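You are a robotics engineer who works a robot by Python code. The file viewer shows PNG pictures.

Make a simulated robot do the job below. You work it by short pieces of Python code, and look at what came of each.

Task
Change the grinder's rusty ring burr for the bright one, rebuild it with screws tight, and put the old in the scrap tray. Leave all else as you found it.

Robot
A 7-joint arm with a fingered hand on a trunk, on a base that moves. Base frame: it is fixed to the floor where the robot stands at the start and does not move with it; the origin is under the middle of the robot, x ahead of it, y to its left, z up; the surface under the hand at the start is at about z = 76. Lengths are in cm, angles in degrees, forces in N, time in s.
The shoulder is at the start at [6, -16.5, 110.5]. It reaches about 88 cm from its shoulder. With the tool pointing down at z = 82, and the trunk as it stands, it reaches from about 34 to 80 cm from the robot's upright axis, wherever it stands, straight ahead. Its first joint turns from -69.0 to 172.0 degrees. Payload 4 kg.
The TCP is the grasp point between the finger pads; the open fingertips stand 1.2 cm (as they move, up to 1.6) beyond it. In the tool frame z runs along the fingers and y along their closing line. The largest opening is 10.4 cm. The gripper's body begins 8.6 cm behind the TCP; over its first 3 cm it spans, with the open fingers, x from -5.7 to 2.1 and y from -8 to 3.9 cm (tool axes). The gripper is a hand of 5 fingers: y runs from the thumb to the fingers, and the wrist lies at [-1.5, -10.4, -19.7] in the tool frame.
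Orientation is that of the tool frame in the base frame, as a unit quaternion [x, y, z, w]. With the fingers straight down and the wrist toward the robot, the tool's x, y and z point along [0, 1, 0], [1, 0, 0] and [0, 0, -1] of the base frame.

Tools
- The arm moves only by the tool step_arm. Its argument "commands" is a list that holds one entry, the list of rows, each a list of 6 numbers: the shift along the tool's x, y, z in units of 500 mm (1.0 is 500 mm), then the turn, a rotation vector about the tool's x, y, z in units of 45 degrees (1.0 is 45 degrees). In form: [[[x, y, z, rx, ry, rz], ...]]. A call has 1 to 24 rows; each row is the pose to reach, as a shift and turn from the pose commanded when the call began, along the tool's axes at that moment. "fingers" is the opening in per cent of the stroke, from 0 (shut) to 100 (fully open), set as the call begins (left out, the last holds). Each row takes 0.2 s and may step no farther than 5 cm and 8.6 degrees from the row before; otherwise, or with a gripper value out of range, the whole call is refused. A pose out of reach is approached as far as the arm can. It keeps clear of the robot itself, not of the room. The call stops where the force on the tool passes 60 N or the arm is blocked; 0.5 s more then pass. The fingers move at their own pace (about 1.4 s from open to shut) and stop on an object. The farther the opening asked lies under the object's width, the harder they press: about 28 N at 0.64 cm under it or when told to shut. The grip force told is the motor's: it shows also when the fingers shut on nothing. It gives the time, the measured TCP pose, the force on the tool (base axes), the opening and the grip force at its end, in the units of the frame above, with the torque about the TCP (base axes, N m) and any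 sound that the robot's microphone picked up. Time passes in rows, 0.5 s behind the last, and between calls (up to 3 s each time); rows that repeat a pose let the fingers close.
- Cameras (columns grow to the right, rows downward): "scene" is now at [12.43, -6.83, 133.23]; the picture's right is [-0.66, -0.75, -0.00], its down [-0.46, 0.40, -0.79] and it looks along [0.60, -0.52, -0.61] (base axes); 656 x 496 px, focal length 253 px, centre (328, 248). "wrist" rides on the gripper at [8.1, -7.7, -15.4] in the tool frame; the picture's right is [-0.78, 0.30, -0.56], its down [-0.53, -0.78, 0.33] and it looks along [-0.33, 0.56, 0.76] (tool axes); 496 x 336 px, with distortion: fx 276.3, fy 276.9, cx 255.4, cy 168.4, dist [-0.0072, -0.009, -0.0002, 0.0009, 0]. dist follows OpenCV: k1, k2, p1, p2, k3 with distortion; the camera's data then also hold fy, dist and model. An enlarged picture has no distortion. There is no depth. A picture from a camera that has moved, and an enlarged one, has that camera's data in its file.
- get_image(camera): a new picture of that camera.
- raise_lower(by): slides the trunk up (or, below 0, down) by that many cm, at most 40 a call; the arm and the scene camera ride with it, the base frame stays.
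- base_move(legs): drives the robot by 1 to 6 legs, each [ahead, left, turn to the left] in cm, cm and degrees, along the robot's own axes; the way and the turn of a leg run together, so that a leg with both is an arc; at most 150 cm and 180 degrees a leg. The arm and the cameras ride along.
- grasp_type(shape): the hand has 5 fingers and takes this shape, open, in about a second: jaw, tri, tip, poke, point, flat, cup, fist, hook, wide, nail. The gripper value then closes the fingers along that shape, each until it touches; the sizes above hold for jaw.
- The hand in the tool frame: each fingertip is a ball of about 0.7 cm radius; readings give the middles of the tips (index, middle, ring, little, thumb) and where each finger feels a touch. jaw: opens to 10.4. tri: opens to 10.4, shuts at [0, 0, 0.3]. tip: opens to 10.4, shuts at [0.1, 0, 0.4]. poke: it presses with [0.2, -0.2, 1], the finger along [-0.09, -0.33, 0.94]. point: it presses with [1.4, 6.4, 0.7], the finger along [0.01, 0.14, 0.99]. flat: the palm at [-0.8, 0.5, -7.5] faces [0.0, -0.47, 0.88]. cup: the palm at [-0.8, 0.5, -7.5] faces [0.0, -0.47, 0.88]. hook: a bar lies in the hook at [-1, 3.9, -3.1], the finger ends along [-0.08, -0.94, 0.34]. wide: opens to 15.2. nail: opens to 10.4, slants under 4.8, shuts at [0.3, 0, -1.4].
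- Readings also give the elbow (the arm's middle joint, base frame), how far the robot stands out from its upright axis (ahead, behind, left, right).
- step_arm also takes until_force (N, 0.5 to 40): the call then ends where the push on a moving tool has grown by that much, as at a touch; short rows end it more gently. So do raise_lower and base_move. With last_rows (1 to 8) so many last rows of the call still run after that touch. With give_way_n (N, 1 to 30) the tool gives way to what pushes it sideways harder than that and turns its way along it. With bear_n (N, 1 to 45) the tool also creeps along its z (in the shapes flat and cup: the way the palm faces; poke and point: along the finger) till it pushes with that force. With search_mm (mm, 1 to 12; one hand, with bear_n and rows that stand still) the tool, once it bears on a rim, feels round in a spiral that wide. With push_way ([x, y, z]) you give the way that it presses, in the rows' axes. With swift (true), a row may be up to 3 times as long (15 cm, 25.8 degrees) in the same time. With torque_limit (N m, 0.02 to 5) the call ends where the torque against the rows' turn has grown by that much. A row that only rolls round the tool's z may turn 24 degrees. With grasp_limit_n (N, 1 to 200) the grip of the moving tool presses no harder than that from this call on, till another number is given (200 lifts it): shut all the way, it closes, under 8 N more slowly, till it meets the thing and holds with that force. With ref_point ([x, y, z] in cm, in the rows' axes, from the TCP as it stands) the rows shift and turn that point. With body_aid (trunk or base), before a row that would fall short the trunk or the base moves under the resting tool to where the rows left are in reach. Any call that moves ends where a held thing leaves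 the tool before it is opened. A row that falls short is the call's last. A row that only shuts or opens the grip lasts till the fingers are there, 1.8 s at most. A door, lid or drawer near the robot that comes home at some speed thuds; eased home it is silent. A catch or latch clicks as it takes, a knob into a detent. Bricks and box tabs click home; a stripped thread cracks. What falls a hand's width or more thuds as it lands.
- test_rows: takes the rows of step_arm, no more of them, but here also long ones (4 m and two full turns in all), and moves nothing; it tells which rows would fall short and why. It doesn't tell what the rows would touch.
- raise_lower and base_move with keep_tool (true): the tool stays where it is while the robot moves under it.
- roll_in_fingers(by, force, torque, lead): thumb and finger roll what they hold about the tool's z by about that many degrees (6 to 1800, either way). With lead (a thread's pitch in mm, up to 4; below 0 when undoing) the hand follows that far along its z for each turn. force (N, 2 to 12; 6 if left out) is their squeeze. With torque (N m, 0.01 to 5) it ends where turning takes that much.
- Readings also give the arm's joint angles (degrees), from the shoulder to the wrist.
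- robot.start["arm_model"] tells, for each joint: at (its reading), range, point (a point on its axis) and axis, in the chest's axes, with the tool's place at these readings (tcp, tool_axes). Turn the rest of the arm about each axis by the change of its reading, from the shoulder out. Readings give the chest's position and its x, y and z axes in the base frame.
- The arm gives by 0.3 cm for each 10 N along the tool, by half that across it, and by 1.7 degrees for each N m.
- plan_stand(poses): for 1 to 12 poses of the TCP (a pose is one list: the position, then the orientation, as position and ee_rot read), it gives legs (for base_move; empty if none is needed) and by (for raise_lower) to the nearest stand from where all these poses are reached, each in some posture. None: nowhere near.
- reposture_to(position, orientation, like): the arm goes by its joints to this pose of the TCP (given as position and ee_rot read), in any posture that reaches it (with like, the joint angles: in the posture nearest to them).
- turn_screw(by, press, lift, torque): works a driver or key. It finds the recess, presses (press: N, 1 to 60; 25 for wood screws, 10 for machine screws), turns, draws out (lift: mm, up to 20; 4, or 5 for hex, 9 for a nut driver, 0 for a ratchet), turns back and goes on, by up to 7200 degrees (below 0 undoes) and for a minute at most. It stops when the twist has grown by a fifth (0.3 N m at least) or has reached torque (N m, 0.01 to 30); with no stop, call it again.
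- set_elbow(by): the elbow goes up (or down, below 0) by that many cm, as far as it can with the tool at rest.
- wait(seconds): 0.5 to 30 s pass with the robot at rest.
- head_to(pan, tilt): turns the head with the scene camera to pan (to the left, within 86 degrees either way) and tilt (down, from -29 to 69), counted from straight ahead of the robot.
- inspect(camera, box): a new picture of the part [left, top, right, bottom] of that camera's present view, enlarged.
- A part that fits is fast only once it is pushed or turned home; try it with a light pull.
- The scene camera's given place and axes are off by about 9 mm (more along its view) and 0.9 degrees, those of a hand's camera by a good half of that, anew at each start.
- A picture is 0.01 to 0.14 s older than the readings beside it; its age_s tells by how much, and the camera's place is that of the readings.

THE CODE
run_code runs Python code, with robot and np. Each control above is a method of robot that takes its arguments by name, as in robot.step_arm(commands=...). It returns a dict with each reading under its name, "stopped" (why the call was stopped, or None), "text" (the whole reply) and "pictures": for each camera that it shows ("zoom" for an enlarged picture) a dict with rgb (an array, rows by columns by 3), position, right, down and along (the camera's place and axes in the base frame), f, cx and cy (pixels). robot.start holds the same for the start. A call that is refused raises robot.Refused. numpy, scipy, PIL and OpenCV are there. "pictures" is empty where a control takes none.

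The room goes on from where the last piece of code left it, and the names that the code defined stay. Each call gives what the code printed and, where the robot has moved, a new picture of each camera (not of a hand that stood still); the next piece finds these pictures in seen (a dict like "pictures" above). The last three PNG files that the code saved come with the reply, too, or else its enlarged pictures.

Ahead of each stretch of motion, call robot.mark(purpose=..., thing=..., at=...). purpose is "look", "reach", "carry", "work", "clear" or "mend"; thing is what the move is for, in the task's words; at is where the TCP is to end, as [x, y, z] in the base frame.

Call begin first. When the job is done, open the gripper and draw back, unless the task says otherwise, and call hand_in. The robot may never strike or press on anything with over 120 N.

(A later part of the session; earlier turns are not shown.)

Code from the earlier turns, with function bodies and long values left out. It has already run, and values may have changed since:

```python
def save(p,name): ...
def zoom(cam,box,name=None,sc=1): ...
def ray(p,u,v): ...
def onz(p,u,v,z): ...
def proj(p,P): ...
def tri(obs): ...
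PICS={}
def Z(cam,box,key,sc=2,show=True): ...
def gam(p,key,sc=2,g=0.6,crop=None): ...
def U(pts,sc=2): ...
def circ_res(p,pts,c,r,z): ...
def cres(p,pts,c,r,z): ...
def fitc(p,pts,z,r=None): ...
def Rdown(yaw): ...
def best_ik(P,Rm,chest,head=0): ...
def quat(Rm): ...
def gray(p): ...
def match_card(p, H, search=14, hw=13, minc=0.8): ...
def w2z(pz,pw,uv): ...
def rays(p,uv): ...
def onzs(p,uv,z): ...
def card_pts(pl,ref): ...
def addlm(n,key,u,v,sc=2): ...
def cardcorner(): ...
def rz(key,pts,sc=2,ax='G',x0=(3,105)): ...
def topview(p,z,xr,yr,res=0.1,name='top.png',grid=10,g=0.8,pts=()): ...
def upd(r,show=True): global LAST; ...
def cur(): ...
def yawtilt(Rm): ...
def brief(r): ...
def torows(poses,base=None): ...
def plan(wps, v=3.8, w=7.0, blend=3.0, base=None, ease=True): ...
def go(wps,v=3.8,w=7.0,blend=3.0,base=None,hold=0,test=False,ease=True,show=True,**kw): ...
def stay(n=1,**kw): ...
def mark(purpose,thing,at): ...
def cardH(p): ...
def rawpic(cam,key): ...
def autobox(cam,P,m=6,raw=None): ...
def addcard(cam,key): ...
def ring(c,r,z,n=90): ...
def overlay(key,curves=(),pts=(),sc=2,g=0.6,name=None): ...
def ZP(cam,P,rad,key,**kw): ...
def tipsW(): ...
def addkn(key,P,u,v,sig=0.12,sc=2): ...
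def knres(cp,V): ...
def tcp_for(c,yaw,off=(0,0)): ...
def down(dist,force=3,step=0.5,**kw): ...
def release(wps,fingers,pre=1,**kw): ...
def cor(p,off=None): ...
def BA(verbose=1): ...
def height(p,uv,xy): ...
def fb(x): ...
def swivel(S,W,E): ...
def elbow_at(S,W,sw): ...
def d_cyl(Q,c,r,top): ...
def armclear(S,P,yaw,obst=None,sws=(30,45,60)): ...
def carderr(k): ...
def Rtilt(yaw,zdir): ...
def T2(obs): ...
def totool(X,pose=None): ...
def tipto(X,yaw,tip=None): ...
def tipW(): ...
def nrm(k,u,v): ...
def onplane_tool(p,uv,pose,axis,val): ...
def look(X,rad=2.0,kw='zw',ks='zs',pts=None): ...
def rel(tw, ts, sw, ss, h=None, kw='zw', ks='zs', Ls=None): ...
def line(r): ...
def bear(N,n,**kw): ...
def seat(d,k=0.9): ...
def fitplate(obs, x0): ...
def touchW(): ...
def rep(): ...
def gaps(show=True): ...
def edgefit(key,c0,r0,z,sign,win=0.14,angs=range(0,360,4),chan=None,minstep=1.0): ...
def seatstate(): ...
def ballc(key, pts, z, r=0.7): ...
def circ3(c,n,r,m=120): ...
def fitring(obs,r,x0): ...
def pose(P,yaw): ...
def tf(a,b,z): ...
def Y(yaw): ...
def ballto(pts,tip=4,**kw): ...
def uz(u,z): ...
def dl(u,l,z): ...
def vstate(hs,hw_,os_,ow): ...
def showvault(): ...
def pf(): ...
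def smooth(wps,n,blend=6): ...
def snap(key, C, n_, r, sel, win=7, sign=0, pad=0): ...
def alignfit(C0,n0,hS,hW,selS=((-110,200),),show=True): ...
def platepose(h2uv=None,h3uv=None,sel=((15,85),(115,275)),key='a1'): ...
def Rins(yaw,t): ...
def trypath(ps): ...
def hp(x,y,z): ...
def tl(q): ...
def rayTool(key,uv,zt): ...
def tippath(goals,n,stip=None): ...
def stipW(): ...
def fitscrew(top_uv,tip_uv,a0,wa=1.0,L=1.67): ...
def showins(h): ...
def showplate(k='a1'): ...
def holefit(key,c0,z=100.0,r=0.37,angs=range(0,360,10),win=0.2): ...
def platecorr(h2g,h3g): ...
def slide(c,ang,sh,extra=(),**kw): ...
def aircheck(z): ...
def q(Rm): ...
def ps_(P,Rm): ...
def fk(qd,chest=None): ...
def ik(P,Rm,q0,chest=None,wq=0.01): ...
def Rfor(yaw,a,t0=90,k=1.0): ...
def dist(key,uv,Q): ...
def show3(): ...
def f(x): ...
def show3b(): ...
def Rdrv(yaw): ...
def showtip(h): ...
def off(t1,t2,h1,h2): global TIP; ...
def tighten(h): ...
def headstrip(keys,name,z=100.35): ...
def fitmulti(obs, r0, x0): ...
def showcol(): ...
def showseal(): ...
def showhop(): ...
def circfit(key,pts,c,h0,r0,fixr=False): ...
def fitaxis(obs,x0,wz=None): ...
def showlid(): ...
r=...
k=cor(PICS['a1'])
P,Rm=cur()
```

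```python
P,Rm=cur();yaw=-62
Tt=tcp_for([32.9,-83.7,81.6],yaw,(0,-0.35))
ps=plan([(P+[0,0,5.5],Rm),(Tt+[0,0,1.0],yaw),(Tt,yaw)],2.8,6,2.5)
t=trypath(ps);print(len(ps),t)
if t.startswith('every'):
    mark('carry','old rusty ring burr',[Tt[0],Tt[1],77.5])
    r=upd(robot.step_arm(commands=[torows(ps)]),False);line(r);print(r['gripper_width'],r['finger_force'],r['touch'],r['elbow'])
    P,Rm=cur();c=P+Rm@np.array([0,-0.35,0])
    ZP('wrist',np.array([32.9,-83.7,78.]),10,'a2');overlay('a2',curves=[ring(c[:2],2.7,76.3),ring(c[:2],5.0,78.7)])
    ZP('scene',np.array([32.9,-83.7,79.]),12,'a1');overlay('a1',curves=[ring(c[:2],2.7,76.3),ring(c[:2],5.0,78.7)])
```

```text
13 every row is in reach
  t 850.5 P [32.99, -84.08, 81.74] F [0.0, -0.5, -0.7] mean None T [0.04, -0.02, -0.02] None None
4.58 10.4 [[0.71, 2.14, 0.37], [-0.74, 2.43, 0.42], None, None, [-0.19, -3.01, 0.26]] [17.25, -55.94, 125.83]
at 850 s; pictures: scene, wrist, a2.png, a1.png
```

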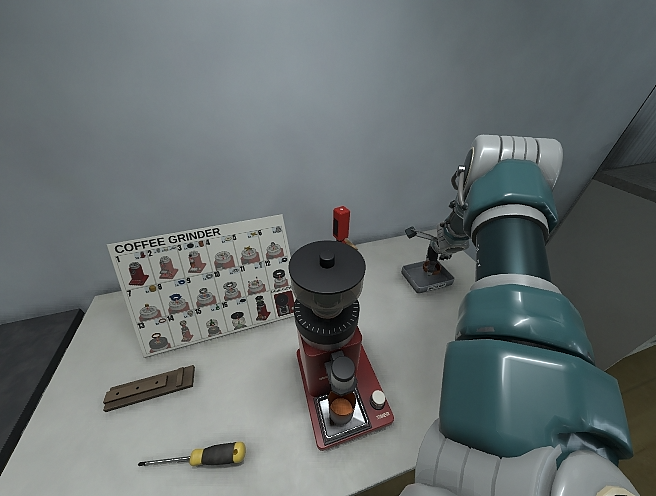

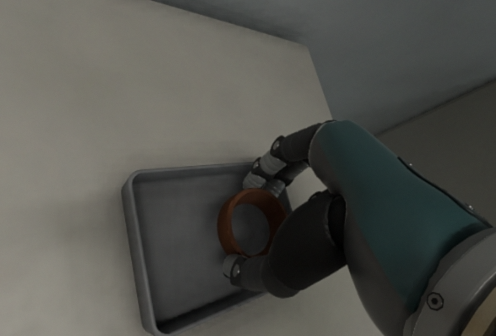

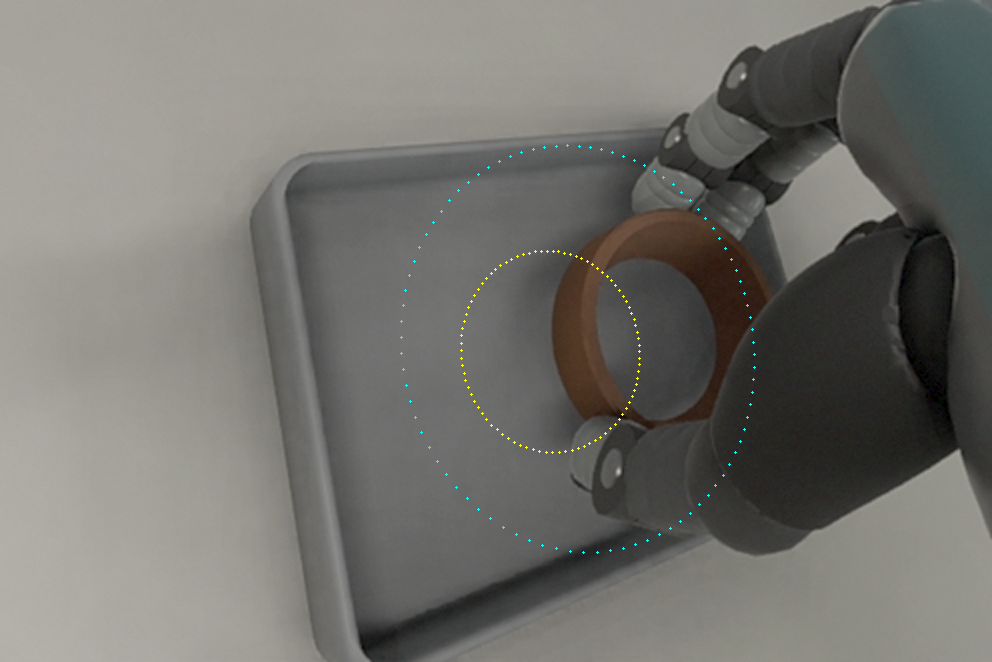

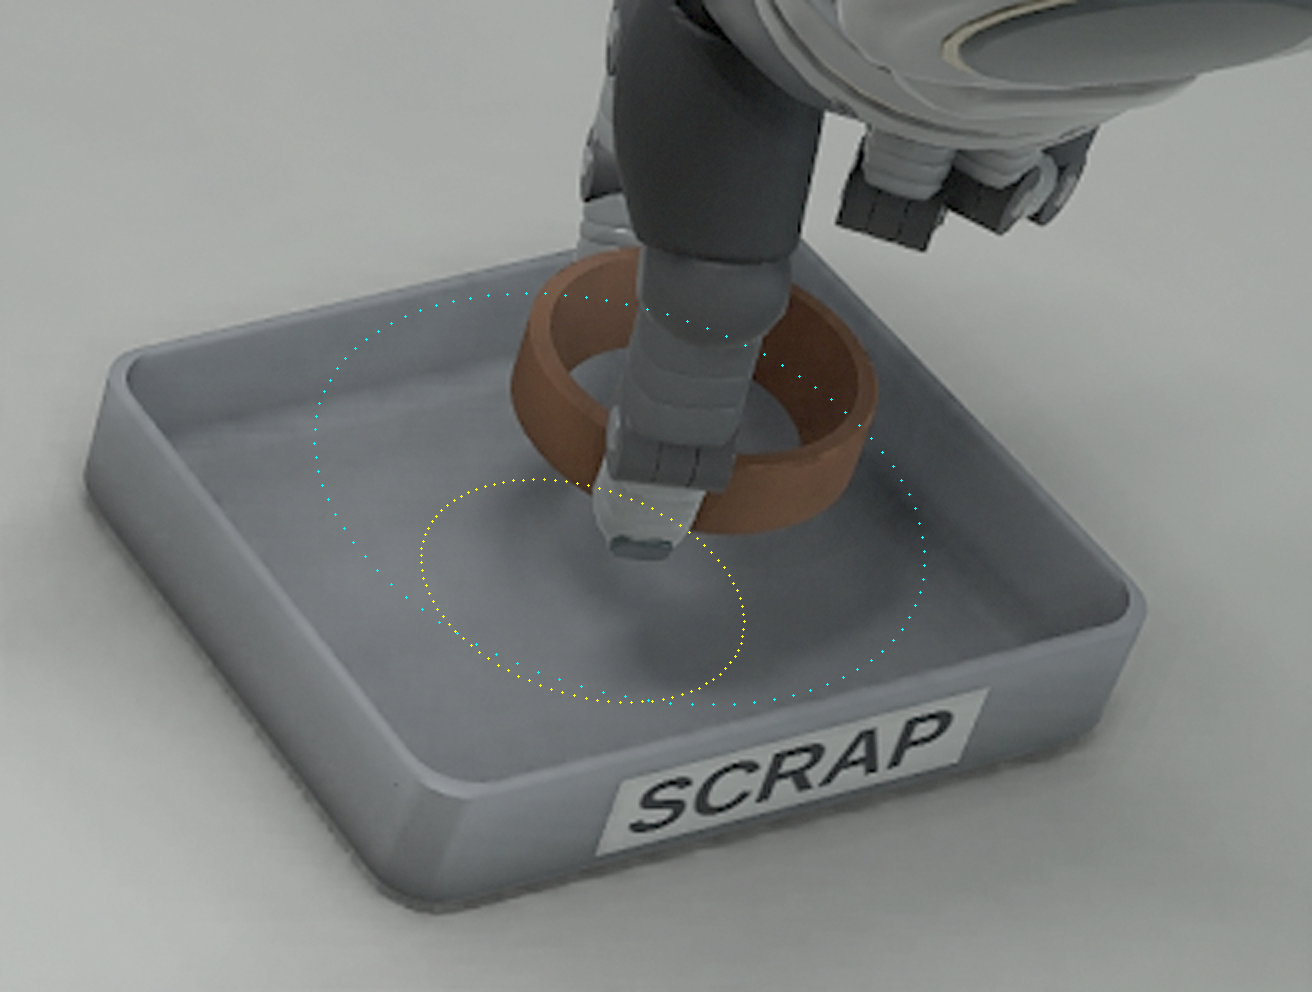

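```python
r=upd(robot.raise_lower(by=-4.7,until_force=2.5),False);line(r);print(r['gripper_width'],r['finger_force'],r['touch'])
ZP('wrist',np.array([32.9,-83.7,78.]),9,'a2')
ZP('scene',np.array([32.9,-83.7,78.]),11,'a1')
```

```text
t 853.7 P [32.87, -84.01, 77.67] F [0.8, -0.4, 0.0] mean None T [0.03, -0.03, -0.01] None the force on the tool changed by as much as was asked; the commanded pose is now the measured one
4.53 9.7 [[0.79, 2.06, 0.48], [-0.84, 2.39, 0.32], None, None, [-0.18, -3.03, 0.36]]
at 854 s; pictures: scene, wrist, 1688_zoom.png, 1690_zoom.png
```

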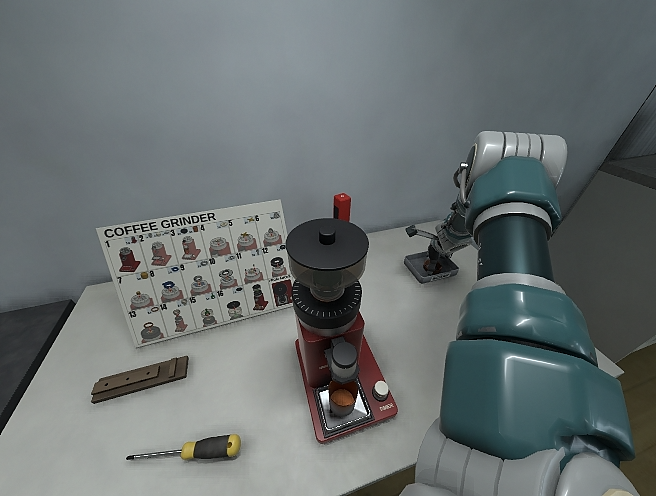

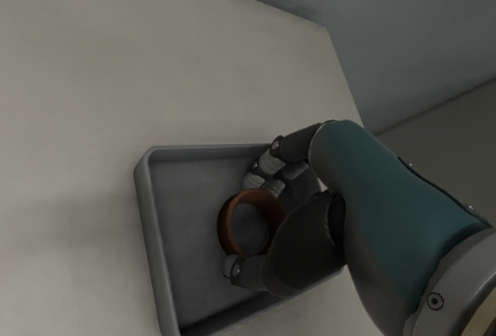

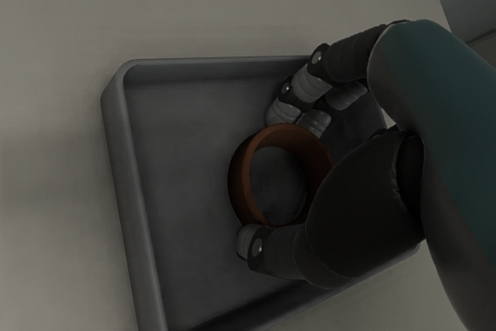

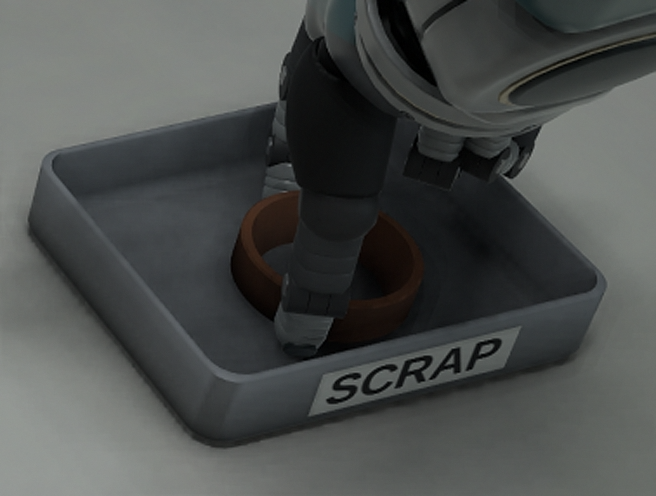

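```python
P,Rm=cur()
mark('clear','old rusty ring burr',P+[-2,4,17])
ps=[(P,Rm)]*3+[(P+[0,0,z],Rm) for z in (0.3,1.2,2.6,4.4,6.2)]
ps2=plan([(P+[0,0,6.2],Rm),(P+[-2,4,17],Rm)],3.0,6,2.0)
print(trypath(ps),trypath(ps2))
r=upd(robot.step_arm(commands=[torows(ps)],fingers=55),False);line(r);print(r['gripper_width'],r['touch'])
if r['stopped'] is None and all(t is None for t in r['touch']):
    ps=plan([(P+[-2,4,17],Rm)],3.0,6)
    ps+=[ps[-1]]*0
    r=upd(robot.step_arm(commands=[torows(ps)],fingers=100,grasp_limit_n=200),False);line(r);print(r['gripper_width'],r['touch'],r['elbow'])
ZP('scene',np.array([32.9,-83.7,78.]),11,'a1')
ZP('scene',np.array([29,-36,96.]),26,'a2')
ZP('scene',np.array([58.4,-66.4,88.]),16,'a3')
```

```text
every row is in reach every row is in reach
  t 857.0 P [32.94, -84.09, 83.89] F [-0.2, -0.5, 0.9] mean None T [0.01, -0.02, 0.01] None None
Traceback (most recent call last):
  File "code344", line 6, in <module>
    r=upd(robot.step_arm(commands=[torows(ps)],fingers=55),False);line(r);print(r['gripper_width'],r['touch'])
                                                                                                   ~^^^^^^^^^
KeyError: 'touch'
at 857 s; pictures: scene, wrist
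```

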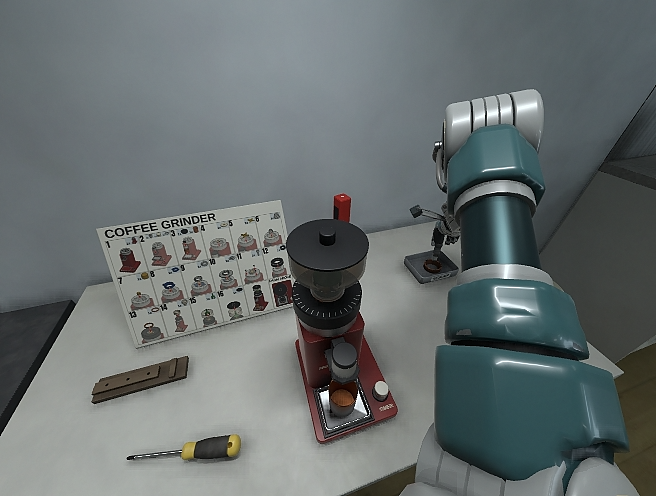

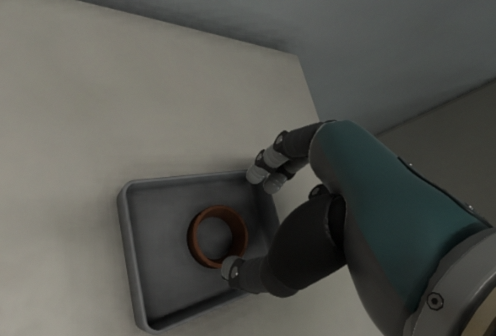

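```python
P,Rm=cur()
Te=np.array([31,-80,96.])
mark('clear','old rusty ring burr',Te)
ps=plan([(Te,Rm)],3.0,6)
t=trypath(ps);print(len(ps),t)
if t.startswith('every'):
    r=upd(robot.step_arm(commands=[torows(ps)],fingers=100),False);line(r);print(r['gripper_width'],r['elbow'])
ZP('wrist',np.array([32.9,-83.7,78.]),11,'a1')
ZP('scene',np.array([29,-36,97.]),24,'a2')
ZP('scene',np.array([30.8,-36.9,106.]),9,'a3')
```

```text
6 every row is in reach
  t 858.7 P [31.06, -80.0, 95.89] F [0.1, -0.1, 0.5] mean None T [-0.01, 0.01, -0.01] None None
9.64 [16.63, -46.95, 135.87]
at 859 s; pictures: scene, wrist, 1699_zoom.png, 1701_zoom.png, 1703_zoom.png
```

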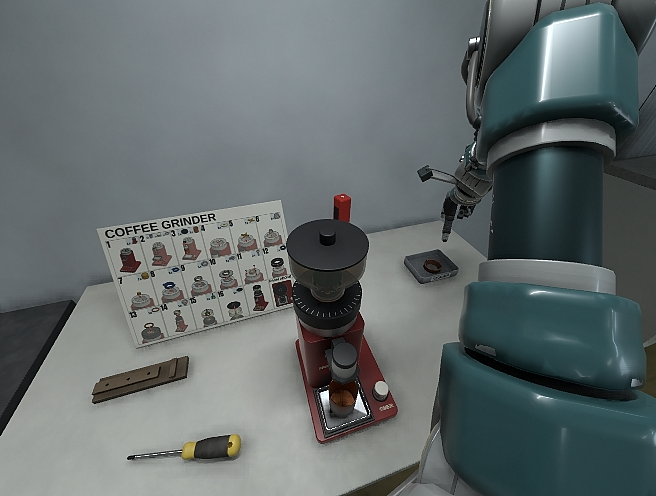

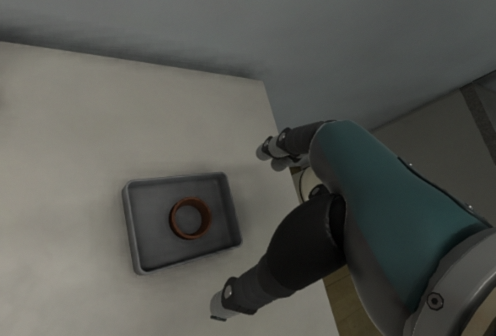

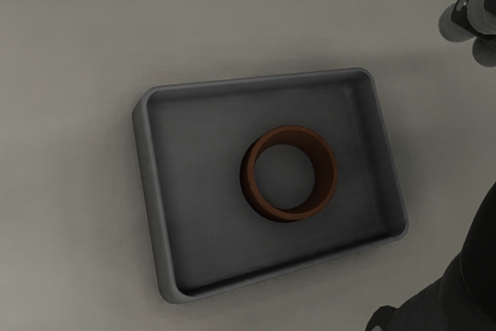

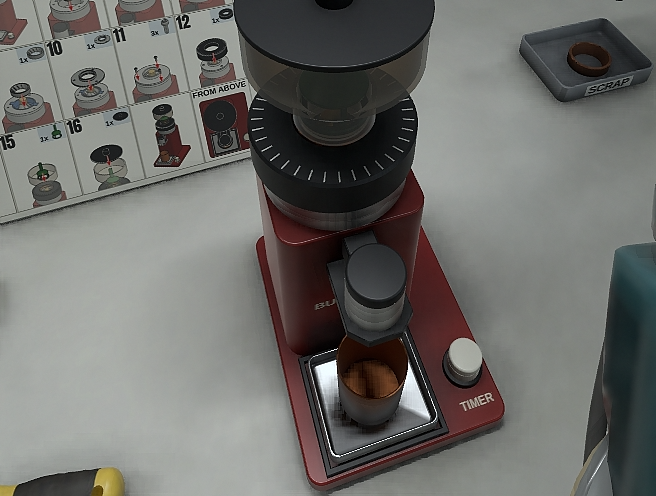

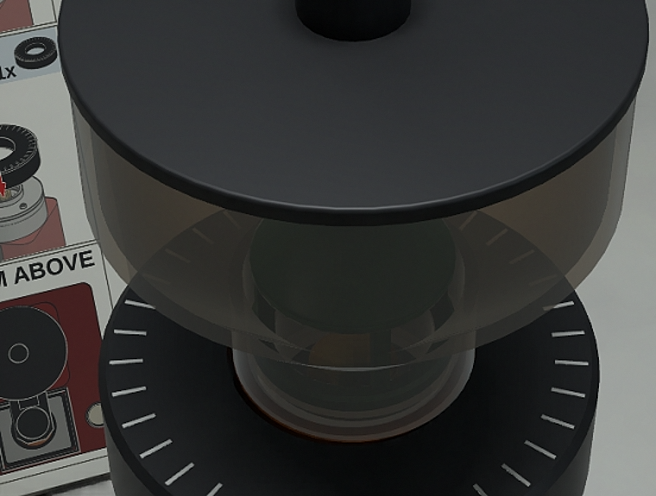

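```python
import cv2
from PIL import Image
p0=robot.start['pictures']['scene'];p1=robot.get_image(camera='scene')['pictures']['scene']
def top(p,z=76.5):
    xs=np.arange(72,5,-0.125);ys=np.arange(18,-100,-0.125)
    X,Y=np.meshgrid(xs,ys,indexing='ij');Pp=np.stack([X,Y,np.full_like(X,z)],-1)-np.array(p['position'])
    d=Pp@np.array(p['along']);u=p['cx']+p['f']*(Pp@np.array(p['right']))/d;v=p['cy']+p['f']*(Pp@np.array(p['down']))/d
    u[d<=0]=-5
    return cv2.remap(np.asarray(p['rgb']).astype(np.uint8),u.astype(np.float32),v.astype(np.float32),cv2.INTER_CUBIC)
Image.fromarray(np.vstack([top(p0),top(p1)])).save('cmp.png')
Image.fromarray(np.asarray(p0['rgb']).astype(np.uint8)).resize((1312,992),Image.LANCZOS).save('start.png')
ZP('scene',np.array([45,-22,86.]),22,'a3');overlay('a3')
```

```text
at 862 s; pictures: cmp.png, start.png, a3.png
```

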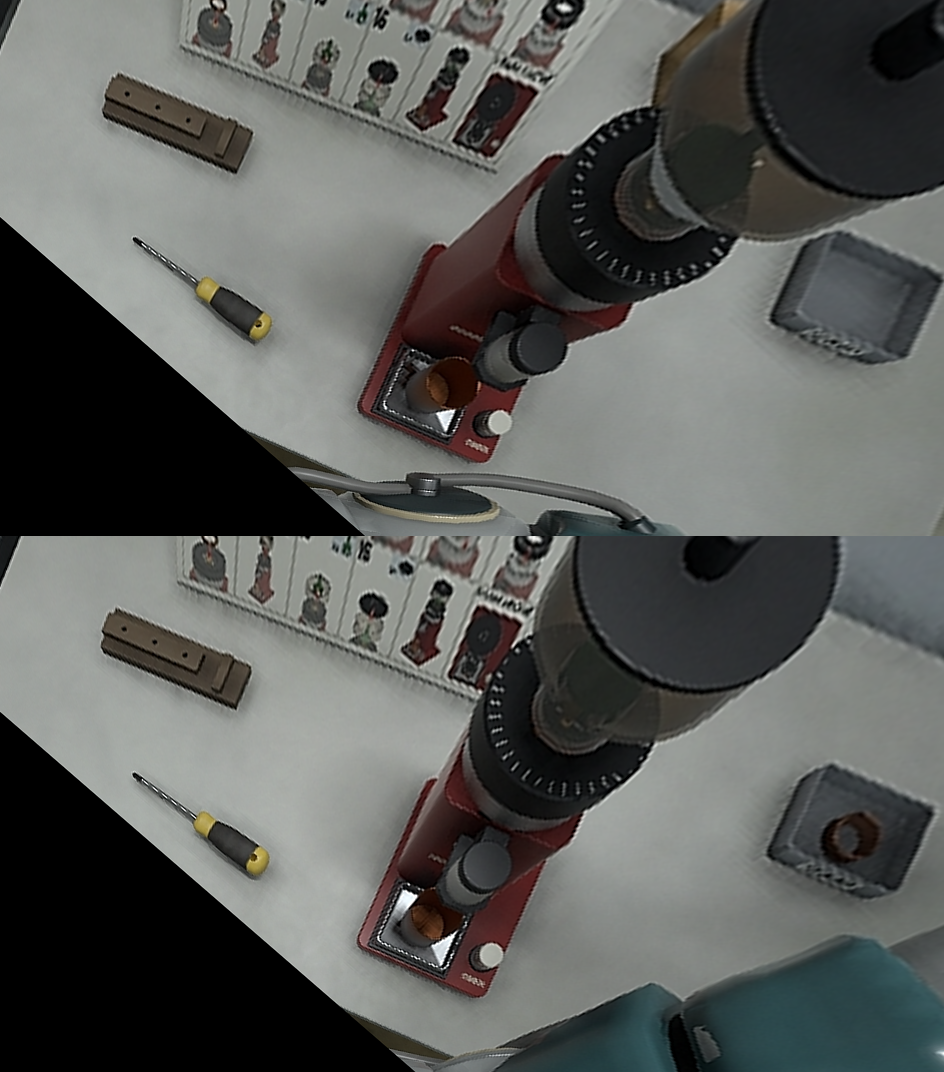

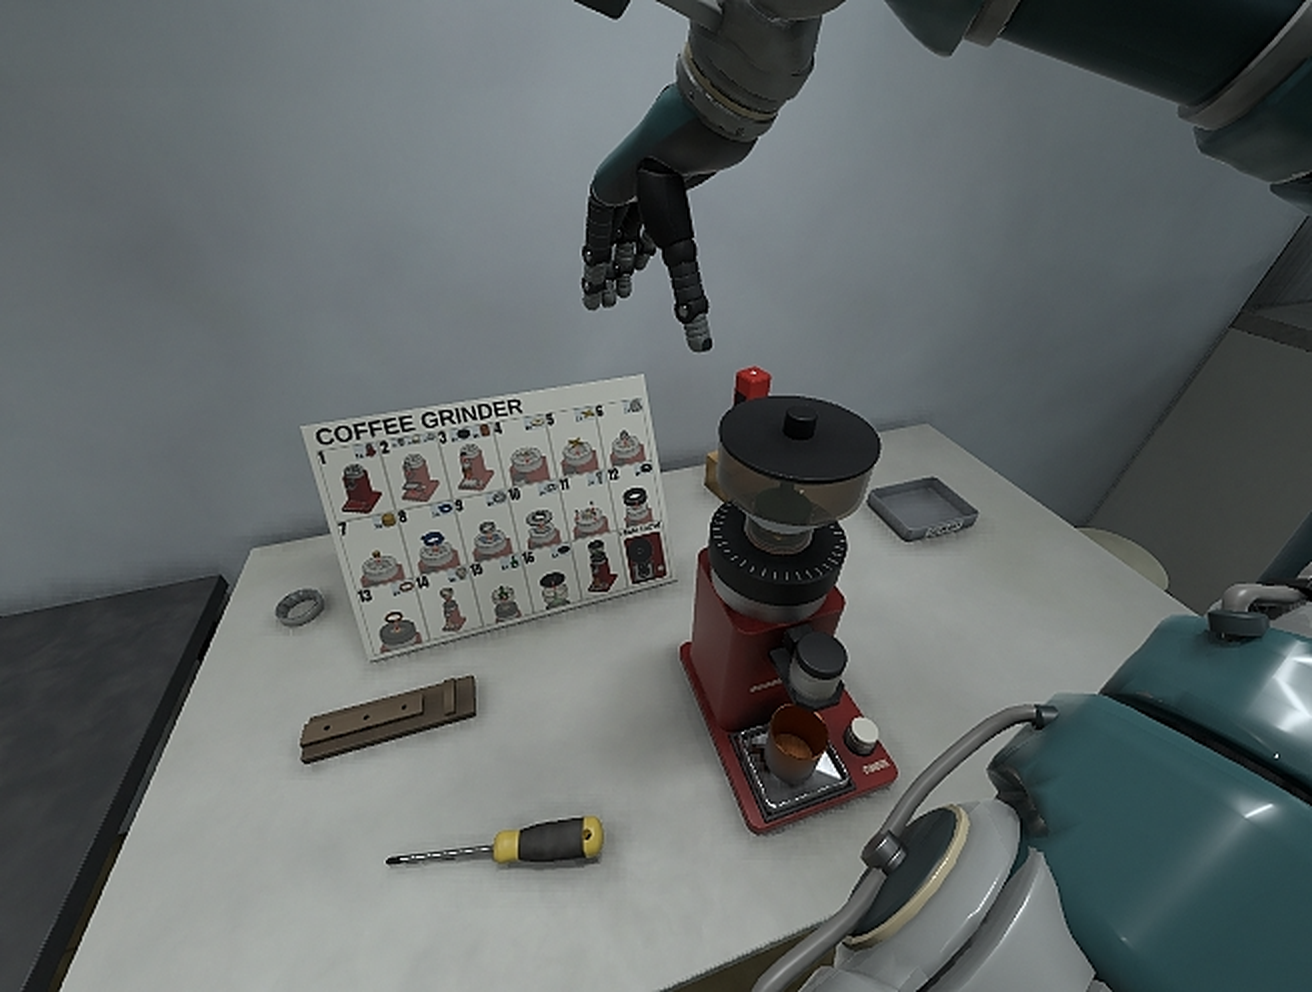

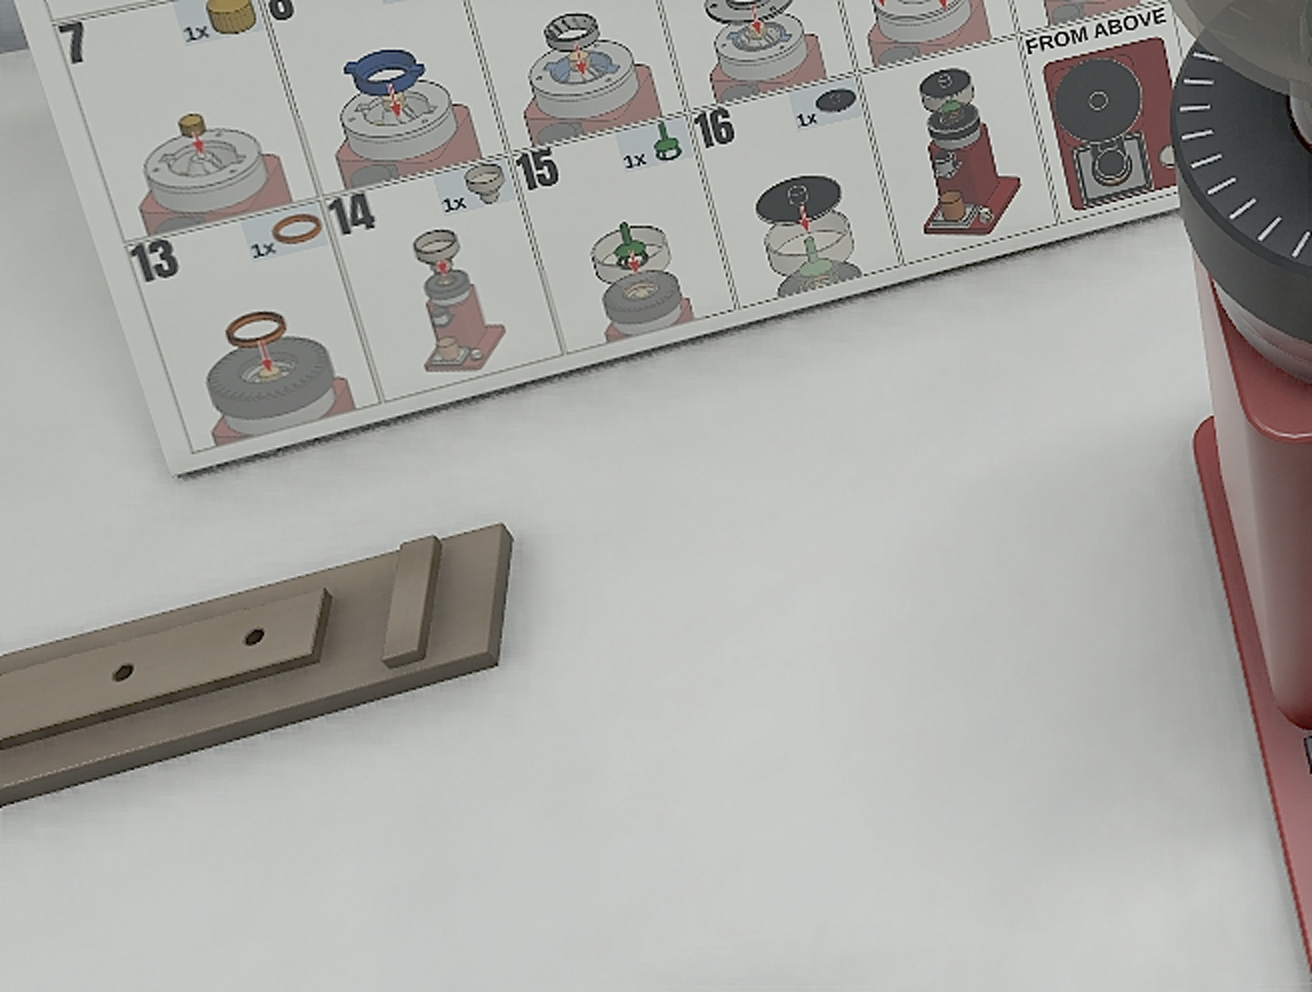

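Request:
hand_in()

```text
Handed in.
```

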